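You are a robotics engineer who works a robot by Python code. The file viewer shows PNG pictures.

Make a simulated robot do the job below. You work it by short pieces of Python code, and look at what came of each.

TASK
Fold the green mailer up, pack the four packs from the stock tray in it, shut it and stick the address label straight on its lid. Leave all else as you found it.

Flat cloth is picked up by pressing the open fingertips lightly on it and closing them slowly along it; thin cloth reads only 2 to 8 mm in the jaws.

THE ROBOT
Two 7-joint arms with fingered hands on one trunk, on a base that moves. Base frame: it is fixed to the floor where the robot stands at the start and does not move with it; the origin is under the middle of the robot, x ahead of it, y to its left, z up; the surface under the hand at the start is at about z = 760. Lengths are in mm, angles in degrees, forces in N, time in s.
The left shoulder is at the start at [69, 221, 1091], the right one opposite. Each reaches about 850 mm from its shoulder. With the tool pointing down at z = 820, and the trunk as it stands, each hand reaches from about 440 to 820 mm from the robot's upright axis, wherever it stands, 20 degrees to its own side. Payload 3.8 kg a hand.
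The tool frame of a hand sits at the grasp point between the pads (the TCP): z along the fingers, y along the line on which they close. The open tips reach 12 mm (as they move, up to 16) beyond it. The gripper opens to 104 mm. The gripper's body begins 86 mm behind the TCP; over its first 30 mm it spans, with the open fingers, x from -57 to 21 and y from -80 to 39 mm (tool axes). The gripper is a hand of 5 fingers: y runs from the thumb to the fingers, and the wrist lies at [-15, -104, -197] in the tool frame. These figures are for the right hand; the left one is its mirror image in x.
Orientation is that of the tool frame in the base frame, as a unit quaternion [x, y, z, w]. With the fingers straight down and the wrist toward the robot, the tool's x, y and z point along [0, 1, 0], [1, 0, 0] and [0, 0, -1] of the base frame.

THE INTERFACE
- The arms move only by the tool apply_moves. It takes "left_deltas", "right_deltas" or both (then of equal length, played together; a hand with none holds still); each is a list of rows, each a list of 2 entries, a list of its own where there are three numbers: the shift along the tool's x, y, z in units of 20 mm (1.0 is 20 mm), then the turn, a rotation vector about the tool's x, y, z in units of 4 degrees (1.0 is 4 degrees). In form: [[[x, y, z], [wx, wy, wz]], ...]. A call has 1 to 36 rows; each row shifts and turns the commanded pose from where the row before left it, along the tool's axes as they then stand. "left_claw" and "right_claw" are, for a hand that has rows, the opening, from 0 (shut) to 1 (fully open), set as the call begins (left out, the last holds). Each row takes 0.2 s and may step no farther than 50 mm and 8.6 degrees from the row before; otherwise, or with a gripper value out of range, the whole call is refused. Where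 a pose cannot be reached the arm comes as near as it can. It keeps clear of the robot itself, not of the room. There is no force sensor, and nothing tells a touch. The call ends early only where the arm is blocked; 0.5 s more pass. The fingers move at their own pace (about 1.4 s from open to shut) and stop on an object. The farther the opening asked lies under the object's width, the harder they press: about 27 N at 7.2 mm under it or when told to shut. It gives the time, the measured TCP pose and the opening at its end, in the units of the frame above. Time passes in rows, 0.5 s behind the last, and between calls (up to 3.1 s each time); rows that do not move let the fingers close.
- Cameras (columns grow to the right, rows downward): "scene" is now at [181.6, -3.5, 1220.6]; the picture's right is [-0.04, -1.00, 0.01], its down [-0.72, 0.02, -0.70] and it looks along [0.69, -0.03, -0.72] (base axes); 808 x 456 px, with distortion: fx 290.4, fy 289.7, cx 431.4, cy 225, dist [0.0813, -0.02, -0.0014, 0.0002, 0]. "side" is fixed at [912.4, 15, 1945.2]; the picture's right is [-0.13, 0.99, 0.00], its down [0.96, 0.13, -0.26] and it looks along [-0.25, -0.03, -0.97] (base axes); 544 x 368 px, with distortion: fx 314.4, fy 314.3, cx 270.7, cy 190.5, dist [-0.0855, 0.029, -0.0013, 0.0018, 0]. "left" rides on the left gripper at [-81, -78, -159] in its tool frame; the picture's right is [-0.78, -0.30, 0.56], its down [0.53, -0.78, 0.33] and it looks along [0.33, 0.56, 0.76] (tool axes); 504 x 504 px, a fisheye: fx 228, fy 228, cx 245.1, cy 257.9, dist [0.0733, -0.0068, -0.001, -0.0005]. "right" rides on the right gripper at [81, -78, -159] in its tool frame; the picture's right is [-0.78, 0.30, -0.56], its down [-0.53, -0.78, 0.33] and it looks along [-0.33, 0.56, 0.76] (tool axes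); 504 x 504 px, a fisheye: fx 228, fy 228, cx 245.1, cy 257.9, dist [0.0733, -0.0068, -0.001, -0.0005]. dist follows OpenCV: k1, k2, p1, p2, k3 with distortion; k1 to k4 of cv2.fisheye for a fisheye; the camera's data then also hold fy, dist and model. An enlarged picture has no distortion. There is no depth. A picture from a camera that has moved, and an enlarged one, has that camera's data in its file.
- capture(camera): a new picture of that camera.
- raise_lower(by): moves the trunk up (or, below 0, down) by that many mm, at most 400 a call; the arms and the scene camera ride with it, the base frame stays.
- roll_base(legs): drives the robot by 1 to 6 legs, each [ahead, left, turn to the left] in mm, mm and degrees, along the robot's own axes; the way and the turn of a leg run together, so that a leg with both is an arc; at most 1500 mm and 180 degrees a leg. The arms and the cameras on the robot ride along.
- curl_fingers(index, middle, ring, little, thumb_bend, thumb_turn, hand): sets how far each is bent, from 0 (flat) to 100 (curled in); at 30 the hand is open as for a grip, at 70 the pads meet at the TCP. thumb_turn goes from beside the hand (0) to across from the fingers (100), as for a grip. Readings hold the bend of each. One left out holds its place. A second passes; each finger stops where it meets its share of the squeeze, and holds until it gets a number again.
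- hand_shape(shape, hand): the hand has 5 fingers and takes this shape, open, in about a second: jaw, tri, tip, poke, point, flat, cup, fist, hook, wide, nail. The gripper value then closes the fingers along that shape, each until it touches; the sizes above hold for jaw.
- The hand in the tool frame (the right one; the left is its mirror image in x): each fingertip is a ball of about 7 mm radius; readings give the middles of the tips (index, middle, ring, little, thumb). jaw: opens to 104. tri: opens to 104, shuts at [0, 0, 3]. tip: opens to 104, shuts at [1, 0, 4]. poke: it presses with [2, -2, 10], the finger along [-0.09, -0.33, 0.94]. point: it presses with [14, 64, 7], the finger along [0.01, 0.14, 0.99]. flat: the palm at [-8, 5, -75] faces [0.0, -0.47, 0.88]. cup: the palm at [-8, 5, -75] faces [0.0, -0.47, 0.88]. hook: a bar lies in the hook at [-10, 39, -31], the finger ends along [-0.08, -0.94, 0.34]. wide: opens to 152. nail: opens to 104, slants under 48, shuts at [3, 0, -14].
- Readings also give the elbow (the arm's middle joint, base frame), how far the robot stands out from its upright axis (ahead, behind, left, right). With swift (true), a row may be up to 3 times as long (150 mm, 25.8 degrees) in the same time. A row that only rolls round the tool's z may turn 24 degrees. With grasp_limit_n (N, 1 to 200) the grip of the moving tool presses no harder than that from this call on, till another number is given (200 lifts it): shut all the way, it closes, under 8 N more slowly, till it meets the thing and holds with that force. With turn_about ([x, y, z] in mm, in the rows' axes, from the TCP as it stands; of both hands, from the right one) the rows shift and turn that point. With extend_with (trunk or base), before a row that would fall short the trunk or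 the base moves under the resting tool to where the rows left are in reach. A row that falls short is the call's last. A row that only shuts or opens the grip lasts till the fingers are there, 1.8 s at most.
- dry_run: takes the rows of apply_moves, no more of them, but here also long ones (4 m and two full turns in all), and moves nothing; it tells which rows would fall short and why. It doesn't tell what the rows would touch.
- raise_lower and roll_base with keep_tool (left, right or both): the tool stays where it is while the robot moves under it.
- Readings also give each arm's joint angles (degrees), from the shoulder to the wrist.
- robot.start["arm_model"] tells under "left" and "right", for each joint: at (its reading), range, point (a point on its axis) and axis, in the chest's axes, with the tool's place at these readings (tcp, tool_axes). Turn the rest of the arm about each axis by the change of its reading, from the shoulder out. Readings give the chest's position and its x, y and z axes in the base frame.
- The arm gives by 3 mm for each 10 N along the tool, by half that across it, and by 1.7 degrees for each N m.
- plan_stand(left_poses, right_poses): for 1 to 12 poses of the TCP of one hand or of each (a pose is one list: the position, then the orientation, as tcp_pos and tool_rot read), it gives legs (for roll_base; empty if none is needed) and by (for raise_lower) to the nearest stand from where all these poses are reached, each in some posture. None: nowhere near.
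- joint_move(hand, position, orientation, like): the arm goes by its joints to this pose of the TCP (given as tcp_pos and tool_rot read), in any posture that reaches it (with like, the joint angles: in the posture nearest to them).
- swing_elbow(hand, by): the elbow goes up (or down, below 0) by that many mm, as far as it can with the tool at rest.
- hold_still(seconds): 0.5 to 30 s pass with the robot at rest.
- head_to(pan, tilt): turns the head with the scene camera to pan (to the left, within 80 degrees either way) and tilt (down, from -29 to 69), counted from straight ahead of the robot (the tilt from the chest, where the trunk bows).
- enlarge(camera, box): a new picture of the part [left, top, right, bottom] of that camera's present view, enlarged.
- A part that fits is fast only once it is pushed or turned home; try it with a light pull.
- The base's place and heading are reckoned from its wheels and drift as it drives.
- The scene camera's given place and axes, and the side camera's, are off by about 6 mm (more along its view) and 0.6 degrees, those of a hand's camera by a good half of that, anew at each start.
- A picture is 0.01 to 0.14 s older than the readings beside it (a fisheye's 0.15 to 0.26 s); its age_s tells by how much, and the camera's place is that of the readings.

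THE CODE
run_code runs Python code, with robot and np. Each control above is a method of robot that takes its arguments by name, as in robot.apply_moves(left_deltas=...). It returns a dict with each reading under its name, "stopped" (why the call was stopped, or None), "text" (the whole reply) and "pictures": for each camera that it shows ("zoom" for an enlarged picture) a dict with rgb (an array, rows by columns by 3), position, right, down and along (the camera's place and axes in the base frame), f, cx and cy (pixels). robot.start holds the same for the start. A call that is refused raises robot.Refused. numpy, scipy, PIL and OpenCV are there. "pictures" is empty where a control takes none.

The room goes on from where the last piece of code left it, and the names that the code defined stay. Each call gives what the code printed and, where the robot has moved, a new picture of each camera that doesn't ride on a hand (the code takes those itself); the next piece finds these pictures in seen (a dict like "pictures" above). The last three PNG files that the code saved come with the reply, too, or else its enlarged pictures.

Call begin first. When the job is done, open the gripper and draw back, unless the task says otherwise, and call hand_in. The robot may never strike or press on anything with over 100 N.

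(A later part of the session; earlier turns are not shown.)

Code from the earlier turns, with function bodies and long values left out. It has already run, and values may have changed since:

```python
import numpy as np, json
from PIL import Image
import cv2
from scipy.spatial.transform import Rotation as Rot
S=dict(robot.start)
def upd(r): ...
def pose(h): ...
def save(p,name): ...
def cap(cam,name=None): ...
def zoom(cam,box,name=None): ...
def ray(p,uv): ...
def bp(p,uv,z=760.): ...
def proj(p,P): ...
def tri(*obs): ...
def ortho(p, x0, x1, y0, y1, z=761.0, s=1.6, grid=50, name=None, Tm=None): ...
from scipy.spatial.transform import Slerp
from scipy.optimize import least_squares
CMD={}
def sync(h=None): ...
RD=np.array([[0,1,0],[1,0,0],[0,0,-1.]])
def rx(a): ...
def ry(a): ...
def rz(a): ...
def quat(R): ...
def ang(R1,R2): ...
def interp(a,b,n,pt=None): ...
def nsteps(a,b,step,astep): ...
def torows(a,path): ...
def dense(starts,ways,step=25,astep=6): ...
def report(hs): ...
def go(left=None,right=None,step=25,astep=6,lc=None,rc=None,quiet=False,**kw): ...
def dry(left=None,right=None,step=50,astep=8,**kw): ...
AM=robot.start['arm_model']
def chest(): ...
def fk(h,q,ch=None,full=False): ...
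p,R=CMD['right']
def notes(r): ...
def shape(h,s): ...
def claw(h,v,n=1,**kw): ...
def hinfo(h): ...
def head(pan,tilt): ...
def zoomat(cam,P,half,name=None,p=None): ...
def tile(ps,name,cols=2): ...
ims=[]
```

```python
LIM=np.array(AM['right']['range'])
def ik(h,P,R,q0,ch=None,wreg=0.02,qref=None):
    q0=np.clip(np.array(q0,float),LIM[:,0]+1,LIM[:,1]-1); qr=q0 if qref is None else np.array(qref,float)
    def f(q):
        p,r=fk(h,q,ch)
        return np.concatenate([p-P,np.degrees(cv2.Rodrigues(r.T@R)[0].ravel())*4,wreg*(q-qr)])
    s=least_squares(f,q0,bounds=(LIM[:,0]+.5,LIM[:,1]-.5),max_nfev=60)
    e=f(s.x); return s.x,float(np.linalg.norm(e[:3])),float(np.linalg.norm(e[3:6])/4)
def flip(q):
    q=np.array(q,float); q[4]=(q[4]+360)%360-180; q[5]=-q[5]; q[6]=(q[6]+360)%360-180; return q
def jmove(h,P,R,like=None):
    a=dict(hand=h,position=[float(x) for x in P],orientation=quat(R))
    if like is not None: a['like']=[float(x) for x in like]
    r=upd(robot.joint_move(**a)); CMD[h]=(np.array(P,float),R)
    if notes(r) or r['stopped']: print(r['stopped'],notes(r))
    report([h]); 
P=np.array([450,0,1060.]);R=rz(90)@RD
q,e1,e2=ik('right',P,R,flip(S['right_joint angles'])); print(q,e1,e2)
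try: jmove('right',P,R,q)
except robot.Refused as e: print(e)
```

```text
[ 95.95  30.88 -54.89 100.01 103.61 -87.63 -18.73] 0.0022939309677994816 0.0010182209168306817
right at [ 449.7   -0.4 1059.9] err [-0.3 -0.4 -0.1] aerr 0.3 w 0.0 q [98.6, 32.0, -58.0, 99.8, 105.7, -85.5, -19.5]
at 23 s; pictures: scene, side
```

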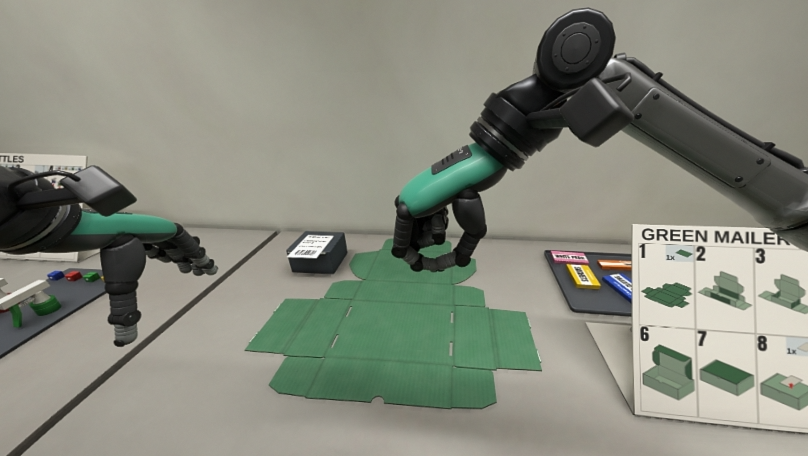

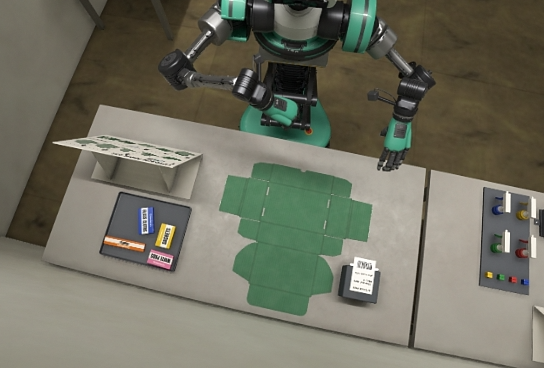

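```python
go(right=([430,0,1100],ry(26)@rz(90)@RD))
def handview(h,y0=-90,y1=130,z0=-120,z1=30,s=3.6,x=3,cam='scene'):
    p,R=pose(h)
    pc=cap(cam)
    cs=proj(pc,[p+R@[x,y,z] for y in(y0,y1) for z in(z0,z1)])
    H,W=pc['rgb'].shape[:2]
    z=zoom(cam,[max(0,cs[:,0].min()-2),max(0,cs[:,1].min()-2),min(W,cs[:,0].max()+2),min(H,cs[:,1].max()+2)])
    Hh=int((z1-z0)*s);Ww=int((y1-y0)*s)
    ZZ,YY=np.meshgrid(z0+(np.arange(Hh)+.5)/s,y1-(np.arange(Ww)+.5)/s,indexing='ij')
    P=np.stack([np.full(ZZ.size,x),YY.ravel(),ZZ.ravel()],1)@R.T+p
    uv=proj(z,P).reshape(Hh,Ww,2).astype(np.float32)
    im=cv2.remap(np.ascontiguousarray(z['rgb']),uv[...,0],uv[...,1],cv2.INTER_CUBIC)
    im=(255*(im/255.)**0.6).astype(np.uint8)
    g=20 if s<6 else 10
    for zz in np.arange(np.ceil(z0/g)*g,z1,g):
        cv2.putText(im,'%d'%zz,(2,int((zz-z0)*s)+4),0,0.4,(255,255,0),1)
        for yy in np.arange(np.ceil(y0/g)*g,y1,g): cv2.circle(im,(int((y1-yy)*s),int((zz-z0)*s)),1,(255,0,0),-1)
    for yy in np.arange(np.ceil(y0/g)*g,y1,g): cv2.putText(im,'%d'%yy,(int((y1-yy)*s)-10,12),0,0.4,(255,255,0),1)
    for t in S[h+'_fingertips']: cv2.circle(im,(int((y1-t[1])*s),int((t[2]-z0)*s)),3,(0,255,255),-1)
    return im
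def curl(h,**k):
    r=upd(robot.curl_fingers(hand=h,**k))
    if notes(r): print(notes(r))
ims=[]
claw('right',0.42); hinfo('right'); ims.append(handview('right',-70,70,-60,20,5.7+.3))
claw('right',0.2); hinfo('right'); ims.append(handview('right',-70,70,-60,20,6))
claw('right',0.6); hinfo('right'); ims.append(handview('right',-70,70,-60,20,6))
claw('right',0.0); hinfo('right'); ims.append(handview('right',-70,70,-60,20,6))
tile(ims,'a.png')
ims=[]
for s_ in ['point','poke','flat','hook']:
    shape('right',s_); hinfo('right'); ims.append(handview('right'))
tile(ims,'b.png')
ims=[]
shape('right','jaw'); hinfo('right'); ims.append(handview('right'))
claw('right',0); hinfo('right'); ims.append(handview('right'))
curl('right',index=0,middle=100,ring=100,little=100,thumb_bend=0,thumb_turn=100); hinfo('right'); ims.append(handview('right'))
curl('right',index=15,middle=15,ring=15,little=15,thumb_bend=100,thumb_turn=0); hinfo('right'); ims.append(handview('right'))
tile(ims,'c.png')
```

```text
right at [ 430.9    0.1 1100.1] err [0.9 0.1 0.1] aerr 0.3 w 0.0 q [100.0, 23.8, -56.0, 81.7, 122.2, -97.8, -11.5]
right nail w 43.0 bend [63.0, 93.0, 95.0, 97.0, 41.0, 100.0] tips [[0.4, 28.6, -14.1], [-6.9, -4.3, -46.3], [-25.5, -6.2, -55.3], [-36.7, -7.4, -61.8], [0.6, -29.1, -14.7]]
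right nail w 20.8 bend [72.0, 93.0, 95.0, 96.0, 50.0, 100.0] tips [[3.5, 16.3, -14.5], [-9.0, -3.7, -46.8], [-25.7, -6.5, -54.7], [-36.7, -7.4, -61.8], [1.9, -18.5, -16.7]]
right nail w 61.8 bend [48.0, 93.0, 95.0, 96.0, 38.0, 100.0] tips [[-0.2, 38.3, -2.7], [-9.0, -3.7, -46.8], [-25.7, -6.5, -54.7], [-36.7, -7.4, -61.8], [-0.3, -39.5, -3.3]]
right nail w 0.0 bend [76.0, 93.0, 95.0, 96.0, 50.0, 100.0] tips [[3.4, 3.8, -13.3], [-9.0, -3.7, -46.8], [-25.7, -6.5, -54.7], [-36.7, -7.4, -61.8], [1.2, -8.4, -15.2]]
right point w 0.0 bend [28.0, 98.0, 97.0, 96.0, 98.0, 59.0] tips [[12.9, 63.4, -1.0], [-9.5, -6.8, -55.0], [-25.8, -10.2, -57.6], [-36.8, -10.7, -61.6], [18.6, 32.7, -26.1]]
right poke w 0.0 bend [67.0, 91.0, 92.0, 92.0, 100.0, 92.0] tips [[2.1, 3.8, 4.3], [-8.8, -3.5, -44.8], [-24.7, -6.4, -51.8], [-39.1, -9.3, -56.0], [11.5, 0.3, -38.9]]
right flat w 0.0 bend [3.0, 2.0, 8.0, 13.0, 35.0, 27.0] tips [[9.1, 91.3, -19.3], [-10.4, 103.6, -17.3], [-31.9, 88.3, -15.7], [-55.8, 67.6, -28.7], [42.0, 54.2, -48.0]]
right hook w 39.8 bend [56.0, 49.0, 52.0, 62.0, 76.0, 16.0] tips [[7.3, 36.3, -13.9], [-10.2, 40.3, -8.3], [-28.7, 36.4, -13.5], [-46.5, 24.4, -28.6], [48.1, 51.6, -43.7]]
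right jaw w 95.8 bend [32.0, 32.0, 32.0, 34.0, 34.0, 94.0] tips [[6.4, 55.2, 4.1], [-10.2, 56.7, 2.6], [-27.7, 56.8, 0.0], [-44.4, 54.1, -17.6], [4.7, -55.0, 3.7]]
right jaw w 0.1 bend [70.0, 71.0, 71.0, 44.0, 71.0, 100.0] tips [[6.3, 4.4, 4.2], [-10.5, 3.2, 3.8], [-26.8, 4.8, -0.4], [-43.1, 43.1, -13.5], [-0.6, -8.1, 2.6]]
right fingers w 106.7 bend [40.0, 84.0, 84.0, 75.0, 0.0, 100.0] tips [[6.8, 42.9, 6.9], [-9.9, -21.7, -23.4], [-23.9, -24.1, -27.2], [-36.1, -4.4, -16.1], [2.9, -78.0, -8.2]]
right fingers w 48.2 bend [15.0, 58.0, 63.0, 50.0, 83.0, 81.0] tips [[9.6, 77.9, -7.0], [-9.6, 21.7, 6.3], [-25.3, 15.7, 1.5], [-39.1, 33.8, -9.3], [31.1, 18.6, -12.7]]
at 47 s; pictures: scene, side, a.png, b.png, c.png
```

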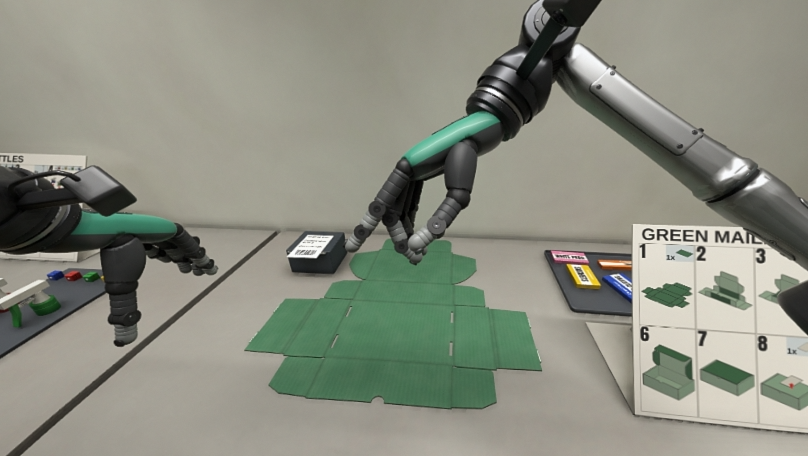

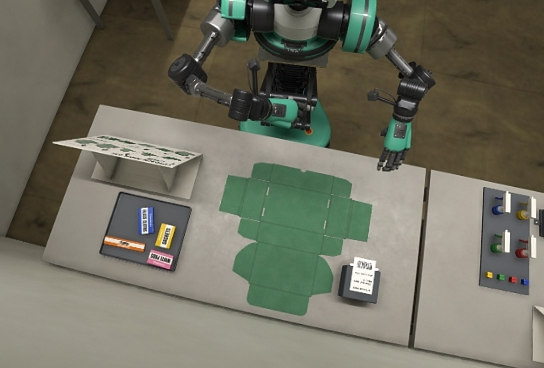

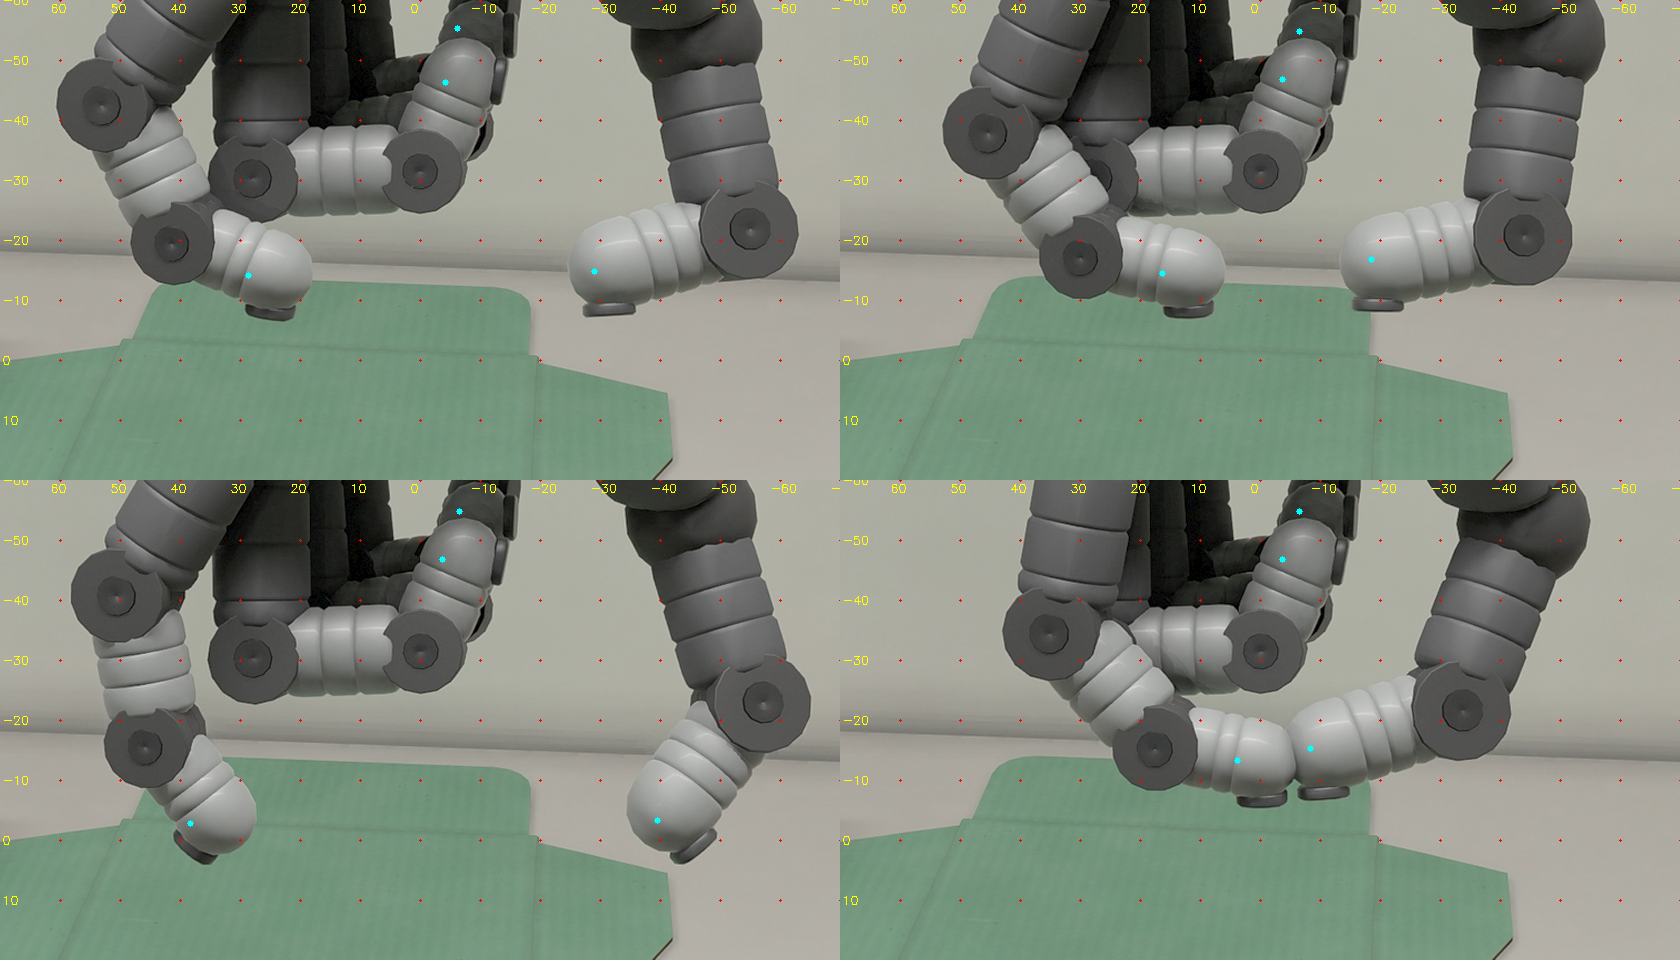

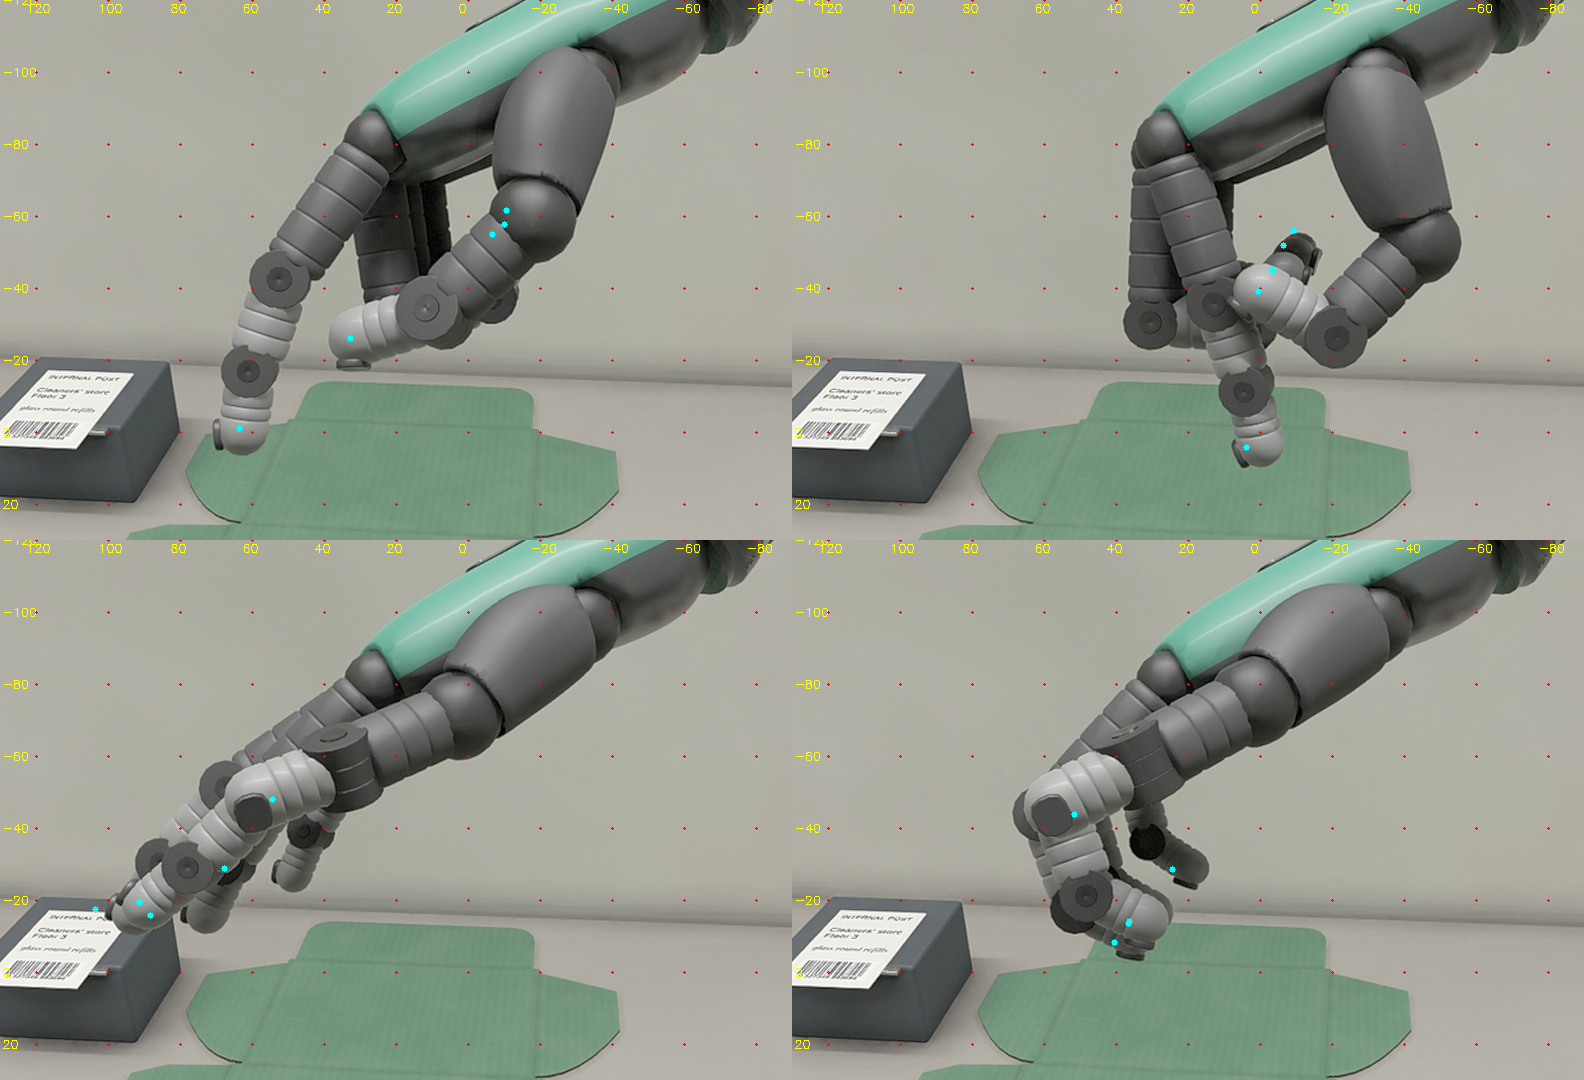

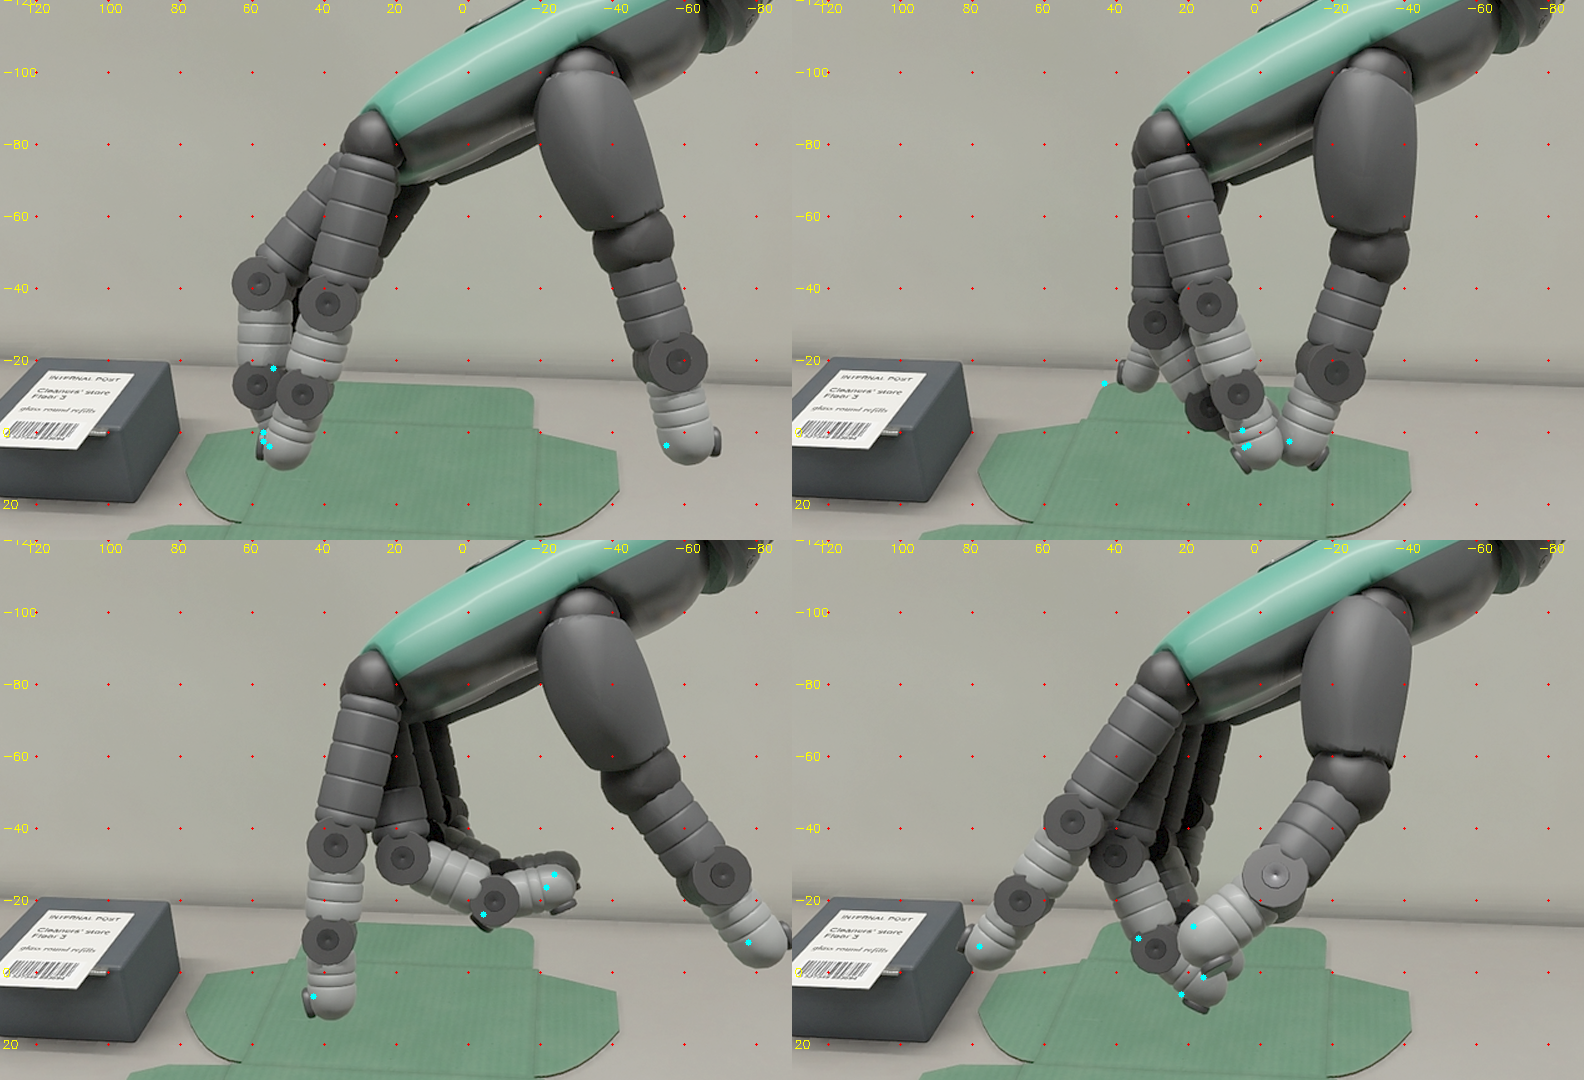

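```python
def wait(t=1.0): upd(robot.hold_still(seconds=t))
shape('right','jaw')
CAL=[]
def snap(cam,box=None):
    p=cap(cam); 
    if box is None:
        pts=proj(p,[[x,y,762] for x in(490,640,760,1040) for y in(-215,80,375) if not(x>900 and abs(y-80)>200)])
        H,W=p['rgb'].shape[:2]
        box=[max(0,pts[:,0].min()),max(0,pts[:,1].min()),min(W,pts[:,0].max()),min(H,pts[:,1].max())]
    z=zoom(cam,box)
    CAL.append(dict(cam=cam,full=p,z=z,tool=pose(cam) if cam in('left','right') else None))
    return p,z
go(right=([500,-120,1000],rz(20)@RD))
P=np.array([520,280,1020.]);R=rz(-30)@RD
q,e1,e2=ik('left',P,R,flip(S['left_joint angles'])); print(q,e1,e2)
jmove('left',P,R,q)
head(8,36)
wait(.5)
a=snap('left');b=snap('right');c=snap('scene')
for x in(a,b): print({k:v for k,v in x[0].items() if k!='rgb'},{k:v for k,v in x[1].items() if k!='rgb'},x[1]['rgb'].shape)
tile([a[0],a[1],b[0],b[1]],'a.png')
```

```text
right at [ 498.2 -120.6  998.2] err [-1.8 -0.6 -1.8] aerr 0.2 w 96.8 q [97.3, 54.8, -66.1, 121.2, 72.0, -82.5, 44.8]
[  90.19   73.76  -55.27  110.76  -90.39   76.63 -171.5 ] 4.597914934143617 2.0295283810056306
left at [ 521.1  280.8 1019.9] err [ 1.1  0.8 -0.1] aerr 0.2 w 103.7 q [79.1, 71.0, -42.5, 109.0, 88.4, -80.0, 4.7]
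{'position': array([ 412.2,  249.7, 1178.1]), 'right': array([-0.65, -0.52, -0.56]), 'down': array([-0.4 ,  0.85, -0.33]), 'along': array([ 0.65,  0.01, -0.76]), 'f': 228.0, 'cx': 245.1, 'cy': 257.9, 'fy': 228.0, 'dist': array([ 0.07, -0.01, -0.  , -0.  ]), 'model': 'fisheye', 'age_s': 0.227} {'position': array([ 412.2,  249.7, 1178.1]), 'right': array([-0.65, -0.52, -0.56]), 'down': array([-0.4 ,  0.85, -0.33]), 'along': array([ 0.65,  0.01, -0.76]), 'f': 311.4, 'cx': 85.6, 'cy': 282.0, 'age_s': 0.22} (504, 504, 3)
{'position': array([ 399.3,  -70.4, 1159.6]), 'right': array([ 0.54, -0.63,  0.56]), 'down': array([-0.55, -0.77, -0.33]), 'along': array([ 0.63, -0.13, -0.76]), 'f': 228.0, 'cx': 245.1, 'cy': 257.9, 'fy': 228.0, 'dist': array([ 0.07, -0.01, -0.  , -0.  ]), 'model': 'fisheye', 'age_s': 0.157} {'position': array([ 399.3,  -70.4, 1159.6]), 'right': array([ 0.54, -0.63,  0.56]), 'down': array([-0.55, -0.77, -0.33]), 'along': array([ 0.63, -0.13, -0.76]), 'f': 273.1, 'cx': 454.6, 'cy': 313.9, 'age_s': 0.183} (504, 504, 3)
at 55 s; pictures: scene, side, a.png
```

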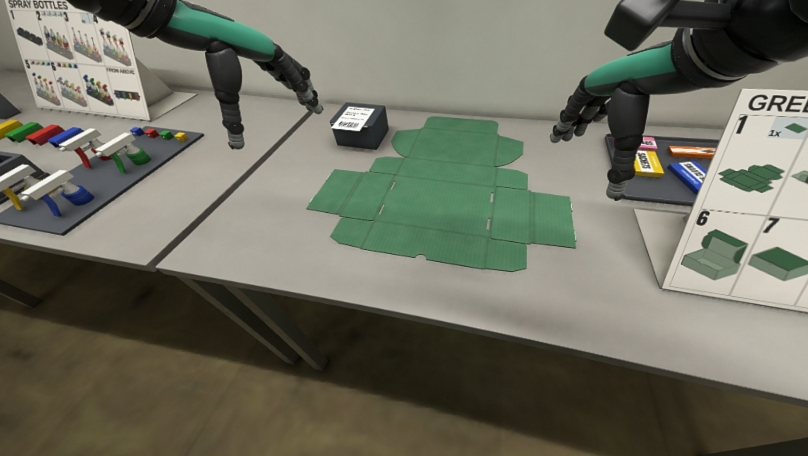

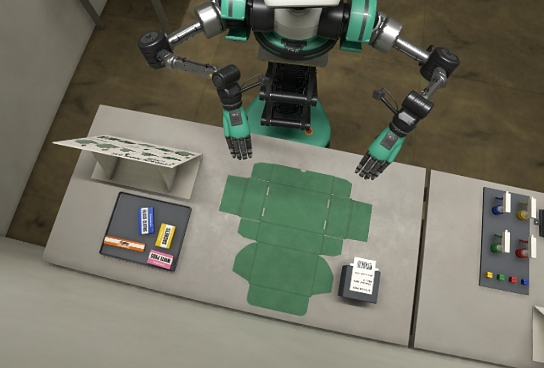

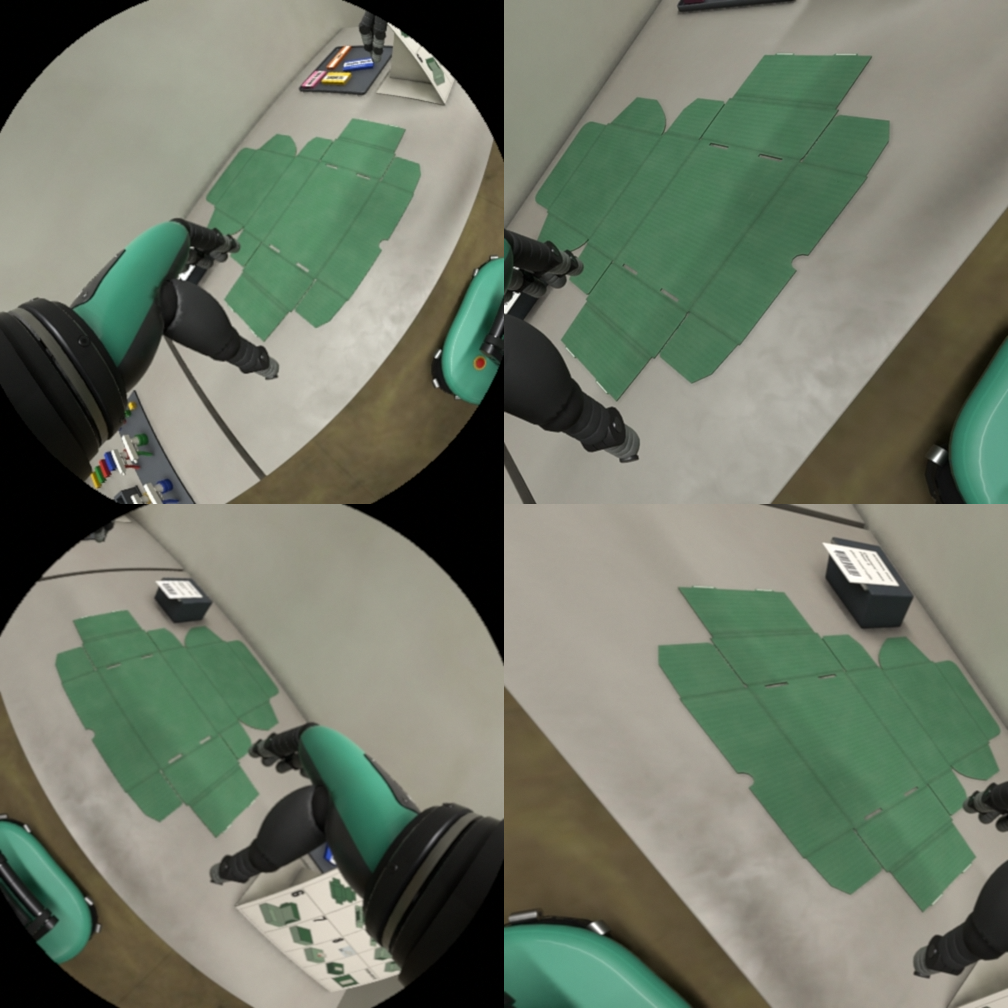

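```python
import time
LM=np.array([[606,370],[752,360],[560,-202],[707,-213],[533,287],[503,-105],[505,90],[812,265],[781,-129],[952,241],[922,-127],[623,202],[706,196],[604,-37],[688,-44]],float)
ZT=763.
def green(im):
    f=im.astype(np.float32); return np.clip((f[...,1]-f[...,0])/35.,0,1)
def patch(p,c,hw=24,s=3): return ortho(p,c[0]-hw,c[0]+hw,c[1]-hw,c[1]+hw,z=ZT,s=s,grid=0)
def lmzoom(cam,p,c,hw=30):
    if ((np.array([*c,ZT])-p['position'])@p['along'])/np.linalg.norm(np.array([*c,ZT])-p['position'])<0.55: return None
    pts=proj(p,[[c[0]+a,c[1]+b,ZT] for a in(-hw,hw) for b in(-hw,hw)]); H,W=p['rgb'].shape[:2]
    b=[pts[:,0].min(),pts[:,1].min(),pts[:,0].max(),pts[:,1].max()]
    if b[0]<0 or b[1]<0 or b[2]>W or b[3]>H: return None
    cx,cy=(b[0]+b[2])/2,(b[1]+b[3])/2; w=max(b[2]-b[0],W/6)/2; hh=max(b[3]-b[1],H/6)/2
    try: return zoom(cam,[max(0,cx-w),max(0,cy-hh),min(W,cx+w),min(H,cy+hh)])
    except robot.Refused as e: print(e); return None
t=time.time()
sd=cap('side'); TZ=[lmzoom('side',sd,c) for c in LM]
TP=[patch(z,c,hw=12) for z,c in zip(TZ,LM)]
print(time.time()-t)
OBS=[]
def observe(cam):
    p=cap(cam); o=[]
    for i,c in enumerate(LM):
        z=lmzoom(cam,p,c)
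        if z is None: continue
        im=patch(z,c,hw=26); res=cv2.matchTemplate(green(im),green(TP[i]),cv2.TM_SQDIFF)
        mn,_,(x,y),_=cv2.minMaxLoc(res)
        sc_=mn/TP[i][...,0].size
        if 0<x<res.shape[1]-1 and 0<y<res.shape[0]-1:
            dx=0.5*(res[y,x-1]-res[y,x+1])/(res[y,x-1]-2*mn+res[y,x+1]); dy=0.5*(res[y-1,x]-res[y+1,x])/(res[y-1,x]-2*mn+res[y+1,x])
            P=np.array([c[0]-(y+dy-42)/3,c[1]-(x+dx-42)/3,ZT]); d=P-p['position']
            A=np.array([p['right'],p['down'],p['along']]).T
            o.append((i,A.T@d/np.linalg.norm(d),sc_,P[:2]-c))
    OBS.append(dict(cam=cam,pos=p['position'],A=A,o=o))
    print(cam,[(i,round(float(s),3),np.round(dd,1).tolist()) for i,_,s,dd in o])
for c in('left','right','scene','side'): observe(c)
print(time.time()-t)
tile(TP,'a.png',8)
```

```text
13.753586769104004
left [(0, 0.002, [1.1, 8.1]), (1, 0.0, [1.3, 7.1]), (2, 0.001, [-2.5, 11.8]), (3, 0.001, [-3.2, 10.5]), (4, 0.001, [0.7, 8.7]), (5, 0.001, [-1.4, 11.2]), (6, 0.002, [-0.6, 9.7]), (7, 0.034, [-0.3, 7.8]), (8, 0.001, [-2.8, 9.0]), (9, 0.005, [2.7, -1.5]), (10, 0.002, [-3.1, 7.4]), (11, 0.003, [-1.0, 8.3]), (12, 0.001, [-0.2, 7.7]), (13, 0.005, [-0.6, 9.7]), (14, 0.002, [-5.5, 9.3])]
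right [(0, 0.005, [-3.2, -1.8]), (1, 0.001, [-5.2, -2.7]), (2, 0.001, [-4.3, 2.4]), (3, 0.001, [-4.9, 2.2]), (4, 0.001, [-3.1, 0.1]), (5, 0.002, [-4.0, 2.8]), (6, 0.001, [-3.5, 2.0]), (7, 0.002, [-5.8, -2.1]), (8, 0.019, [-0.4, 9.3]), (9, 0.002, [-7.7, -2.7]), (10, 0.001, [-6.5, 0.7]), (11, 0.001, [-1.2, 0.0]), (12, 0.001, [-5.4, -0.3]), (13, 0.002, [-3.7, 2.0]), (14, 0.001, [-3.1, 1.3])]
scene [(0, 0.001, [2.2, -1.1]), (1, 0.0, [2.8, -1.3]), (2, 0.002, [1.1, 1.2]), (3, 0.001, [2.2, -0.1]), (4, 0.001, [1.8, -0.4]), (5, 0.002, [1.1, 1.6]), (6, 0.002, [1.3, 0.7]), (7, 0.0, [3.4, -0.9]), (8, 0.0, [3.0, -0.7]), (9, 0.001, [4.8, -1.4]), (10, 0.001, [5.0, -2.0]), (11, 0.002, [0.1, 0.0]), (12, 0.001, [0.9, -0.3]), (13, 0.002, [1.3, 0.7]), (14, 0.002, [0.7, 0.0])]
side [(0, 0.0, [-0.0, 0.0]), (1, 0.0, [-0.0, -0.0]), (2, 0.0, [0.0, 0.0]), (3, 0.0, [0.0, 0.0]), (4, 0.0, [0.0, -0.0]), (5, 0.0, [0.0, -0.0]), (6, 0.0, [0.0, 0.0]), (7, 0.0, [0.0, 0.0]), (8, 0.0, [-0.0, 0.0]), (9, 0.0, [-0.0, -0.0]), (10, 0.0, [-0.0, -0.0]), (11, 0.0, [0.0, 0.0]), (12, 0.0, [-0.0, -0.0]), (13, 0.0, [-0.1, -0.0]), (14, 0.0, [0.0, 0.0])]
68.1443281173706
at 61 s; pictures: a.png
```

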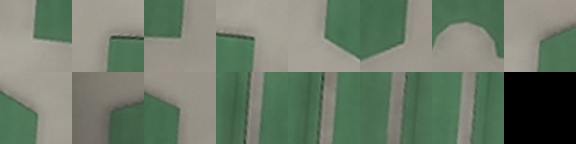

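```python
LM=LM[:11]
def observe(cam):
    p=cap(cam); o=[]; A=np.array([p['right'],p['down'],p['along']]).T
    for i,c in enumerate(LM):
        z=lmzoom(cam,p,c)
        if z is None: continue
        im=patch(z,c,hw=26); res=cv2.matchTemplate(green(im),green(TP[i]),cv2.TM_SQDIFF)
        mn,_,(x,y),_=cv2.minMaxLoc(res)
        sc_=mn/TP[i][...,0].size
        if 0<x<res.shape[1]-1 and 0<y<res.shape[0]-1:
            dx=0.5*(res[y,x-1]-res[y,x+1])/(res[y,x-1]-2*mn+res[y,x+1]); dy=0.5*(res[y-1,x]-res[y+1,x])/(res[y-1,x]-2*mn+res[y+1,x])
            P=np.array([c[0]-(y+dy-42)/3,c[1]-(x+dx-42)/3,ZT]); d=P-p['position']
            o.append((i,A.T@d/np.linalg.norm(d),sc_,P[:2]-c))
    OBS.append(dict(cam=cam,pos=p['position'],A=A,o=o))
    print(cam,len([x for x in o if x[2]<0.004]))
seq=[(([600,330,880],rz(-25)@RD),([590,-110,880],rz(15)@RD)),
     (([640,260,900],rz(-80)@RD),([560,-40,900],rz(45)@RD)),
     (([560,380,900],rz(5)@ry(-25)@RD),([540,-120,900],rz(-5)@ry(-25)@RD)),
     (([580,330,960],rz(-15)@ry(15)@RD),([520,-100,950],rz(10)@ry(15)@RD))]
for k,(l,r_) in enumerate(seq):
    ok=go(left=l,right=r_,step=35); wait(.6)
    if not ok: break
    observe('left');observe('right')
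    head([-15,25,5,8][k],[30,25,55,36][k]); wait(.5); observe('scene')
```

```text
left at [599.2 330.  880.9] err [-0.8  0.   0.9] aerr 0.3 w 103.7 q [68.5, 65.6, -49.6, 92.3, 80.1, -62.7, -4.7]
right at [ 590.9 -108.9  880.9] err [0.9 1.1 0.9] aerr 0.2 w 96.8 q [89.0, 45.1, -76.6, 103.4, 56.8, -69.0, 45.0]
left 8
right 3
scene 9
left at [639.9 260.2 899.5] err [-0.1  0.2 -0.5] aerr 0.3 w 103.7 q [85.5, 36.4, -51.2, 50.7, 96.2, -90.6, -69.0]
right at [559.  -40.  899.3] err [-1.   0.  -0.7] aerr 0.2 w 96.8 q [89.2, 40.3, -73.7, 101.7, 72.5, -63.7, 15.8]
left 9
right 9
scene 8
left at [559.9 379.  899.7] err [-0.1 -1.  -0.3] aerr 0.1 w 103.7 q [48.3, 93.2, -47.8, 121.8, 28.9, -36.8, 69.5]
right at [ 540.  -118.5  898.7] err [ 0.   1.5 -1.3] aerr 0.2 w 96.8 q [78.8, 51.8, -77.9, 130.6, 14.0, -84.6, 82.2]
left 5
right 4
scene 7
left at [581.1 330.8 959.8] err [ 1.1  0.8 -0.2] aerr 0.5 w 103.7 q [80.9, 54.7, -45.3, 85.5, 72.0, -93.8, 7.0]
right at [ 519.4 -100.5  950. ] err [-0.6 -0.5  0. ] aerr 0.2 w 96.8 q [92.3, 39.9, -66.1, 105.5, 69.7, -95.4, 49.8]
left 6
right 7
scene 10
at 91 s; pictures: scene, side, 310_zoom.png, 311_zoom.png, 312_zoom.png
```

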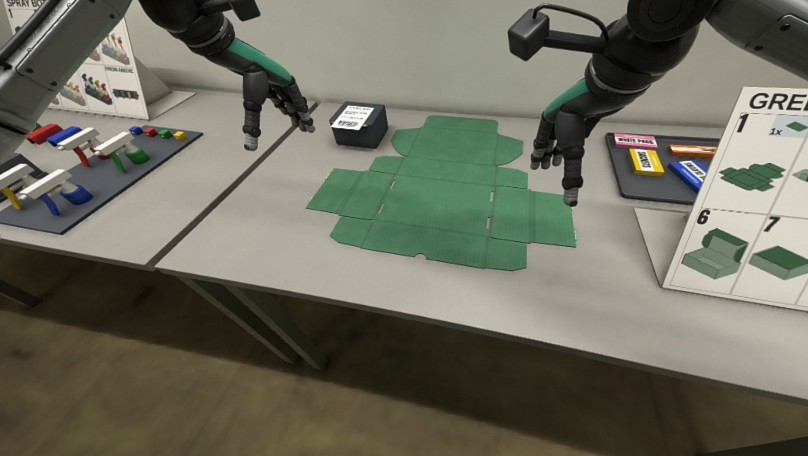

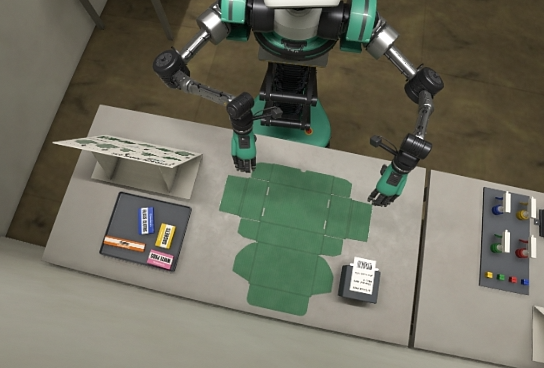

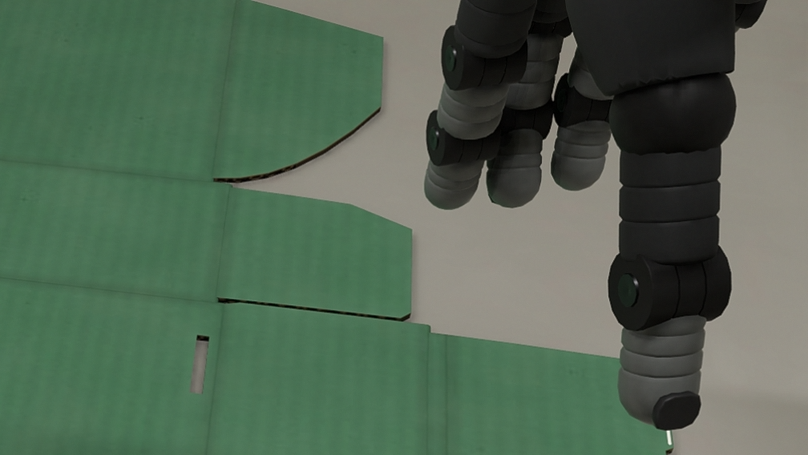

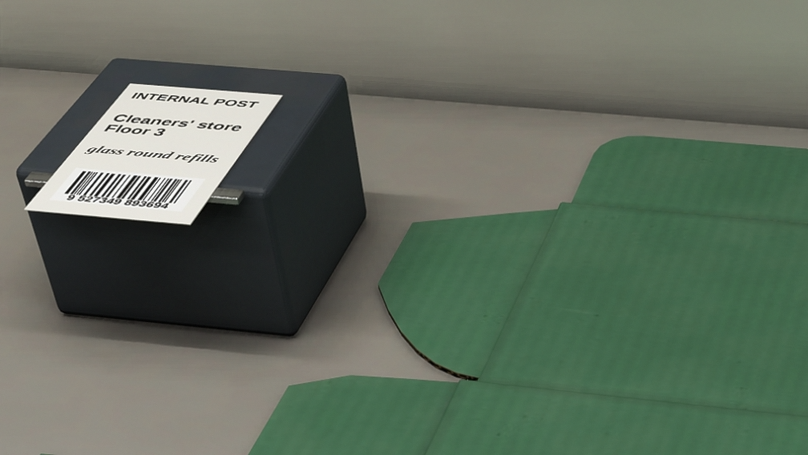

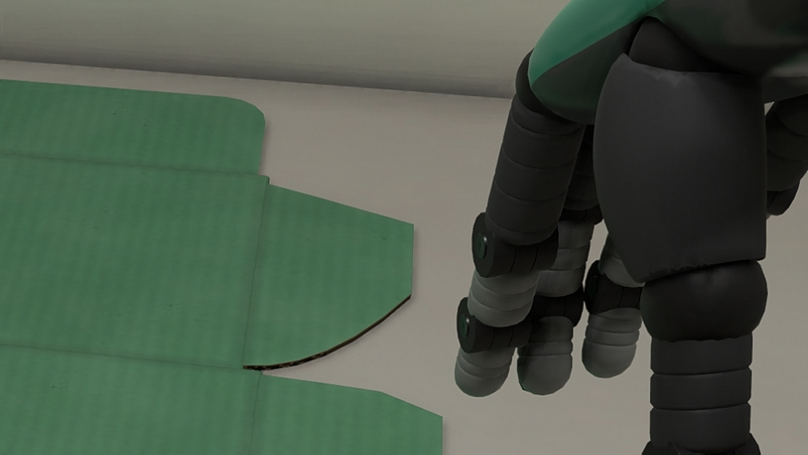

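```python
cams=['left','right','scene','side']
data=[(ob['cam'],np.array(ob['pos']),ob['A'],i,d,k) for k,ob in enumerate(OBS) for i,d,s,_ in ob['o'] if s<0.004 and i<11]
nO=len(OBS)
def resid(x,detail=False):
    C=x[:24].reshape(4,6); L=x[24:57].reshape(11,3); N=x[57:].reshape(nO,6); out=[]
    for cam,pos,A,i,d,k in data:
        c=C[cams.index(cam)]+N[k]; A2=A@cv2.Rodrigues(np.radians(c[3:]))[0]; o=pos+A@c[:3]
        w=A2@d; e=(L[i]-o); e=e-w*(w@e); out.append(e/0.4)
    if detail: return np.array(out)*0.4
    pri=[(C[j]/np.array([s,s,s*1.3,a,a,a])) for j,(s,a) in enumerate([(2.5,.3),(2.5,.3),(4,.45),(4,.45)])]
    return np.concatenate(out+pri+[(L[:,2]-L[:,2].mean())/1.0,[(L[:,2].mean()-763)/3],(N/np.array([.4,.4,.4,.08,.08,.08])).ravel()])
x0=np.concatenate([np.zeros(24),np.c_[LM,np.full(11,ZT)].ravel(),np.zeros(nO*6)])
sol=least_squares(resid,x0,loss='soft_l1')
C=sol.x[:24].reshape(4,6); L=sol.x[24:57].reshape(11,3)
cov=np.sqrt(np.diag(np.linalg.inv(sol.jac.T@sol.jac)))
print(C);print(cov[:24].reshape(4,6));print(np.c_[L,L[:,:2]-LM,cov[24:57].reshape(11,3)]); print(np.sqrt((resid(sol.x,True)**2).sum(1).mean())); print(sol.x[57:].reshape(nO,6))
```

```text
[[ 0.44 -1.93 -2.94 -0.06  0.13 -0.18]
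 [-0.07 -0.83 -0.58  0.33 -0.06  0.27]
 [-2.19 -2.01 -3.89 -0.35 -0.29  0.16]
 [ 0.08 -0.77  1.57  0.07  0.26  0.2 ]]
[[0.67 0.7  0.76 0.08 0.08 0.09]
 [0.71 0.75 0.74 0.09 0.08 0.09]
 [0.77 0.84 0.88 0.07 0.08 0.08]
 [2.92 3.04 2.01 0.16 0.15 0.12]]
[[ 604.77  375.11  764.28   -1.23    5.11    0.67    0.7     1.05]
 [ 750.65  364.34  764.32   -1.35    4.34    0.86    0.78    1.08]
 [ 556.58 -195.92  764.05   -3.42    6.08    0.78    0.83    1.06]
 [ 703.25 -207.47  764.12   -3.75    5.53    0.93    0.9     1.07]
 [ 531.49  292.61  764.08   -1.51    5.61    0.56    0.57    1.01]
 [ 500.17  -98.9   763.94   -2.83    6.1     0.65    0.68    1.05]
 [ 502.66   95.71  764.     -2.34    5.71    0.52    0.51    1.  ]
 [ 810.28  269.13  764.23   -1.72    4.13    0.88    0.75    1.08]
 [ 777.58 -124.07  764.19   -3.42    4.93    0.93    0.84    1.06]
 [ 949.81  244.36  764.38   -2.19    3.36    1.12    0.89    1.14]
 [ 918.12 -122.83  764.22   -3.88    4.17    1.15    0.96    1.12]]
0.1526876467876833
[[ 0.1  -0.22  0.11  0.03  0.04  0.01]
 [-0.06  0.14 -0.22  0.01 -0.01 -0.04]
 [-0.03 -0.01  0.01 -0.01 -0.    0.  ]
 [ 0.   -0.01  0.01  0.    0.01  0.01]
 [-0.32 -0.03  0.09  0.01 -0.08 -0.05]
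 [ 0.01 -0.19 -0.11  0.12 -0.03  0.04]
 [ 0.03 -0.05 -0.04  0.   -0.    0.01]
 [-0.04 -0.09 -0.22  0.03  0.01 -0.02]
 [ 0.03  0.18  0.3  -0.08 -0.01 -0.04]
 [-0.04 -0.07  0.11  0.01 -0.01  0.01]
 [ 0.18  0.17 -0.22 -0.04  0.04 -0.01]
 [ 0.04  0.06  0.04 -0.02  0.04  0.03]
 [ 0.05  0.1  -0.09 -0.02  0.01 -0.02]
 [ 0.04  0.11  0.18 -0.04 -0.02  0.09]
 [-0.02 -0.25  0.01  0.01 -0.    0.03]
 [-0.03  0.   -0.01  0.    0.    0.  ]]
at 91 s; pictures: none, as the robot has not moved
```

```python
CORR={c:C[i].copy() for i,c in enumerate(cams)}
SIDEW=[np.eye(4)]
def fix(p,cam):
    p=dict(p); A=np.array([p['right'],p['down'],p['along']]).T; c=CORR[cam]
    A2=A@cv2.Rodrigues(np.radians(c[3:]))[0]; o=np.array(p['position'])+A@c[:3]
    if cam=='side': A2=SIDEW[0][:3,:3]@A2; o=SIDEW[0][:3,:3]@o+SIDEW[0][:3,3]
    p['position']=o; p['right'],p['down'],p['along']=A2.T; return p
def cap(cam,name=None):
    p=fix(robot.capture(camera=cam)['pictures'][cam],cam)
    if name: save(p,name)
    return p
def zoom(cam,box,name=None):
    p=fix(robot.enlarge(camera=cam,box=[int(round(b)) for b in box])['pictures']['zoom'],cam)
    if name: save(p,name)
    return p
def zoompts(cam,pts,name=None,m=3,p=None):
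    p=p or cap(cam); uv=proj(p,pts); H,W=p['rgb'].shape[:2]
    return zoom(cam,[max(0,uv[:,0].min()-m),max(0,uv[:,1].min()-m),min(W,uv[:,0].max()+m),min(H,uv[:,1].max()+m)],name)
def setbox(x,y,a):
    global TB,RB
    TB=np.eye(4); RB=rz(a); TB[:3,:3]=RB; TB[:3,3]=[x,y,761]
def B(u,v,w=0): return TB[:3,:3]@np.array([u,v,w],float)+TB[:3,3]
def toB(P): return (np.array(P,float)-TB[:3,3])@TB[:3,:3]
go(left=([520,360,1000],rz(-15)@RD),right=([480,-150,1000],rz(10)@RD),step=35)
setbox(654,84,-4.8)
ims=[]
sd=cap('side')
for (u0,u1,v0,v1) in [(-170,100,40,310),(-170,100,-310,-40),(60,400,-10,230),(60,400,-230,10)]:
    z=zoompts('side',[B(u,v,3) for u in(u0,u1) for v in(v0,v1)],p=sd)
    ims.append(ortho(z,u0,u1,v0,v1,z=3,s=3,grid=20,Tm=TB))
tile(ims[:2],'a.png');tile(ims[2:],'b.png')
```

```text
left at [ 518.4  359.3 1000.9] err [-1.6 -0.7  0.9] aerr 0.2 w 103.7 q [66.5, 80.6, -33.4, 108.7, 85.1, -75.7, 10.3]
right at [ 478.2 -150.7 1000.4] err [-1.8 -0.7  0.4] aerr 0.4 w 96.8 q [91.0, 58.1, -57.8, 127.4, 68.3, -90.9, 53.2]
at 95 s; pictures: scene, side, a.png, b.png
```

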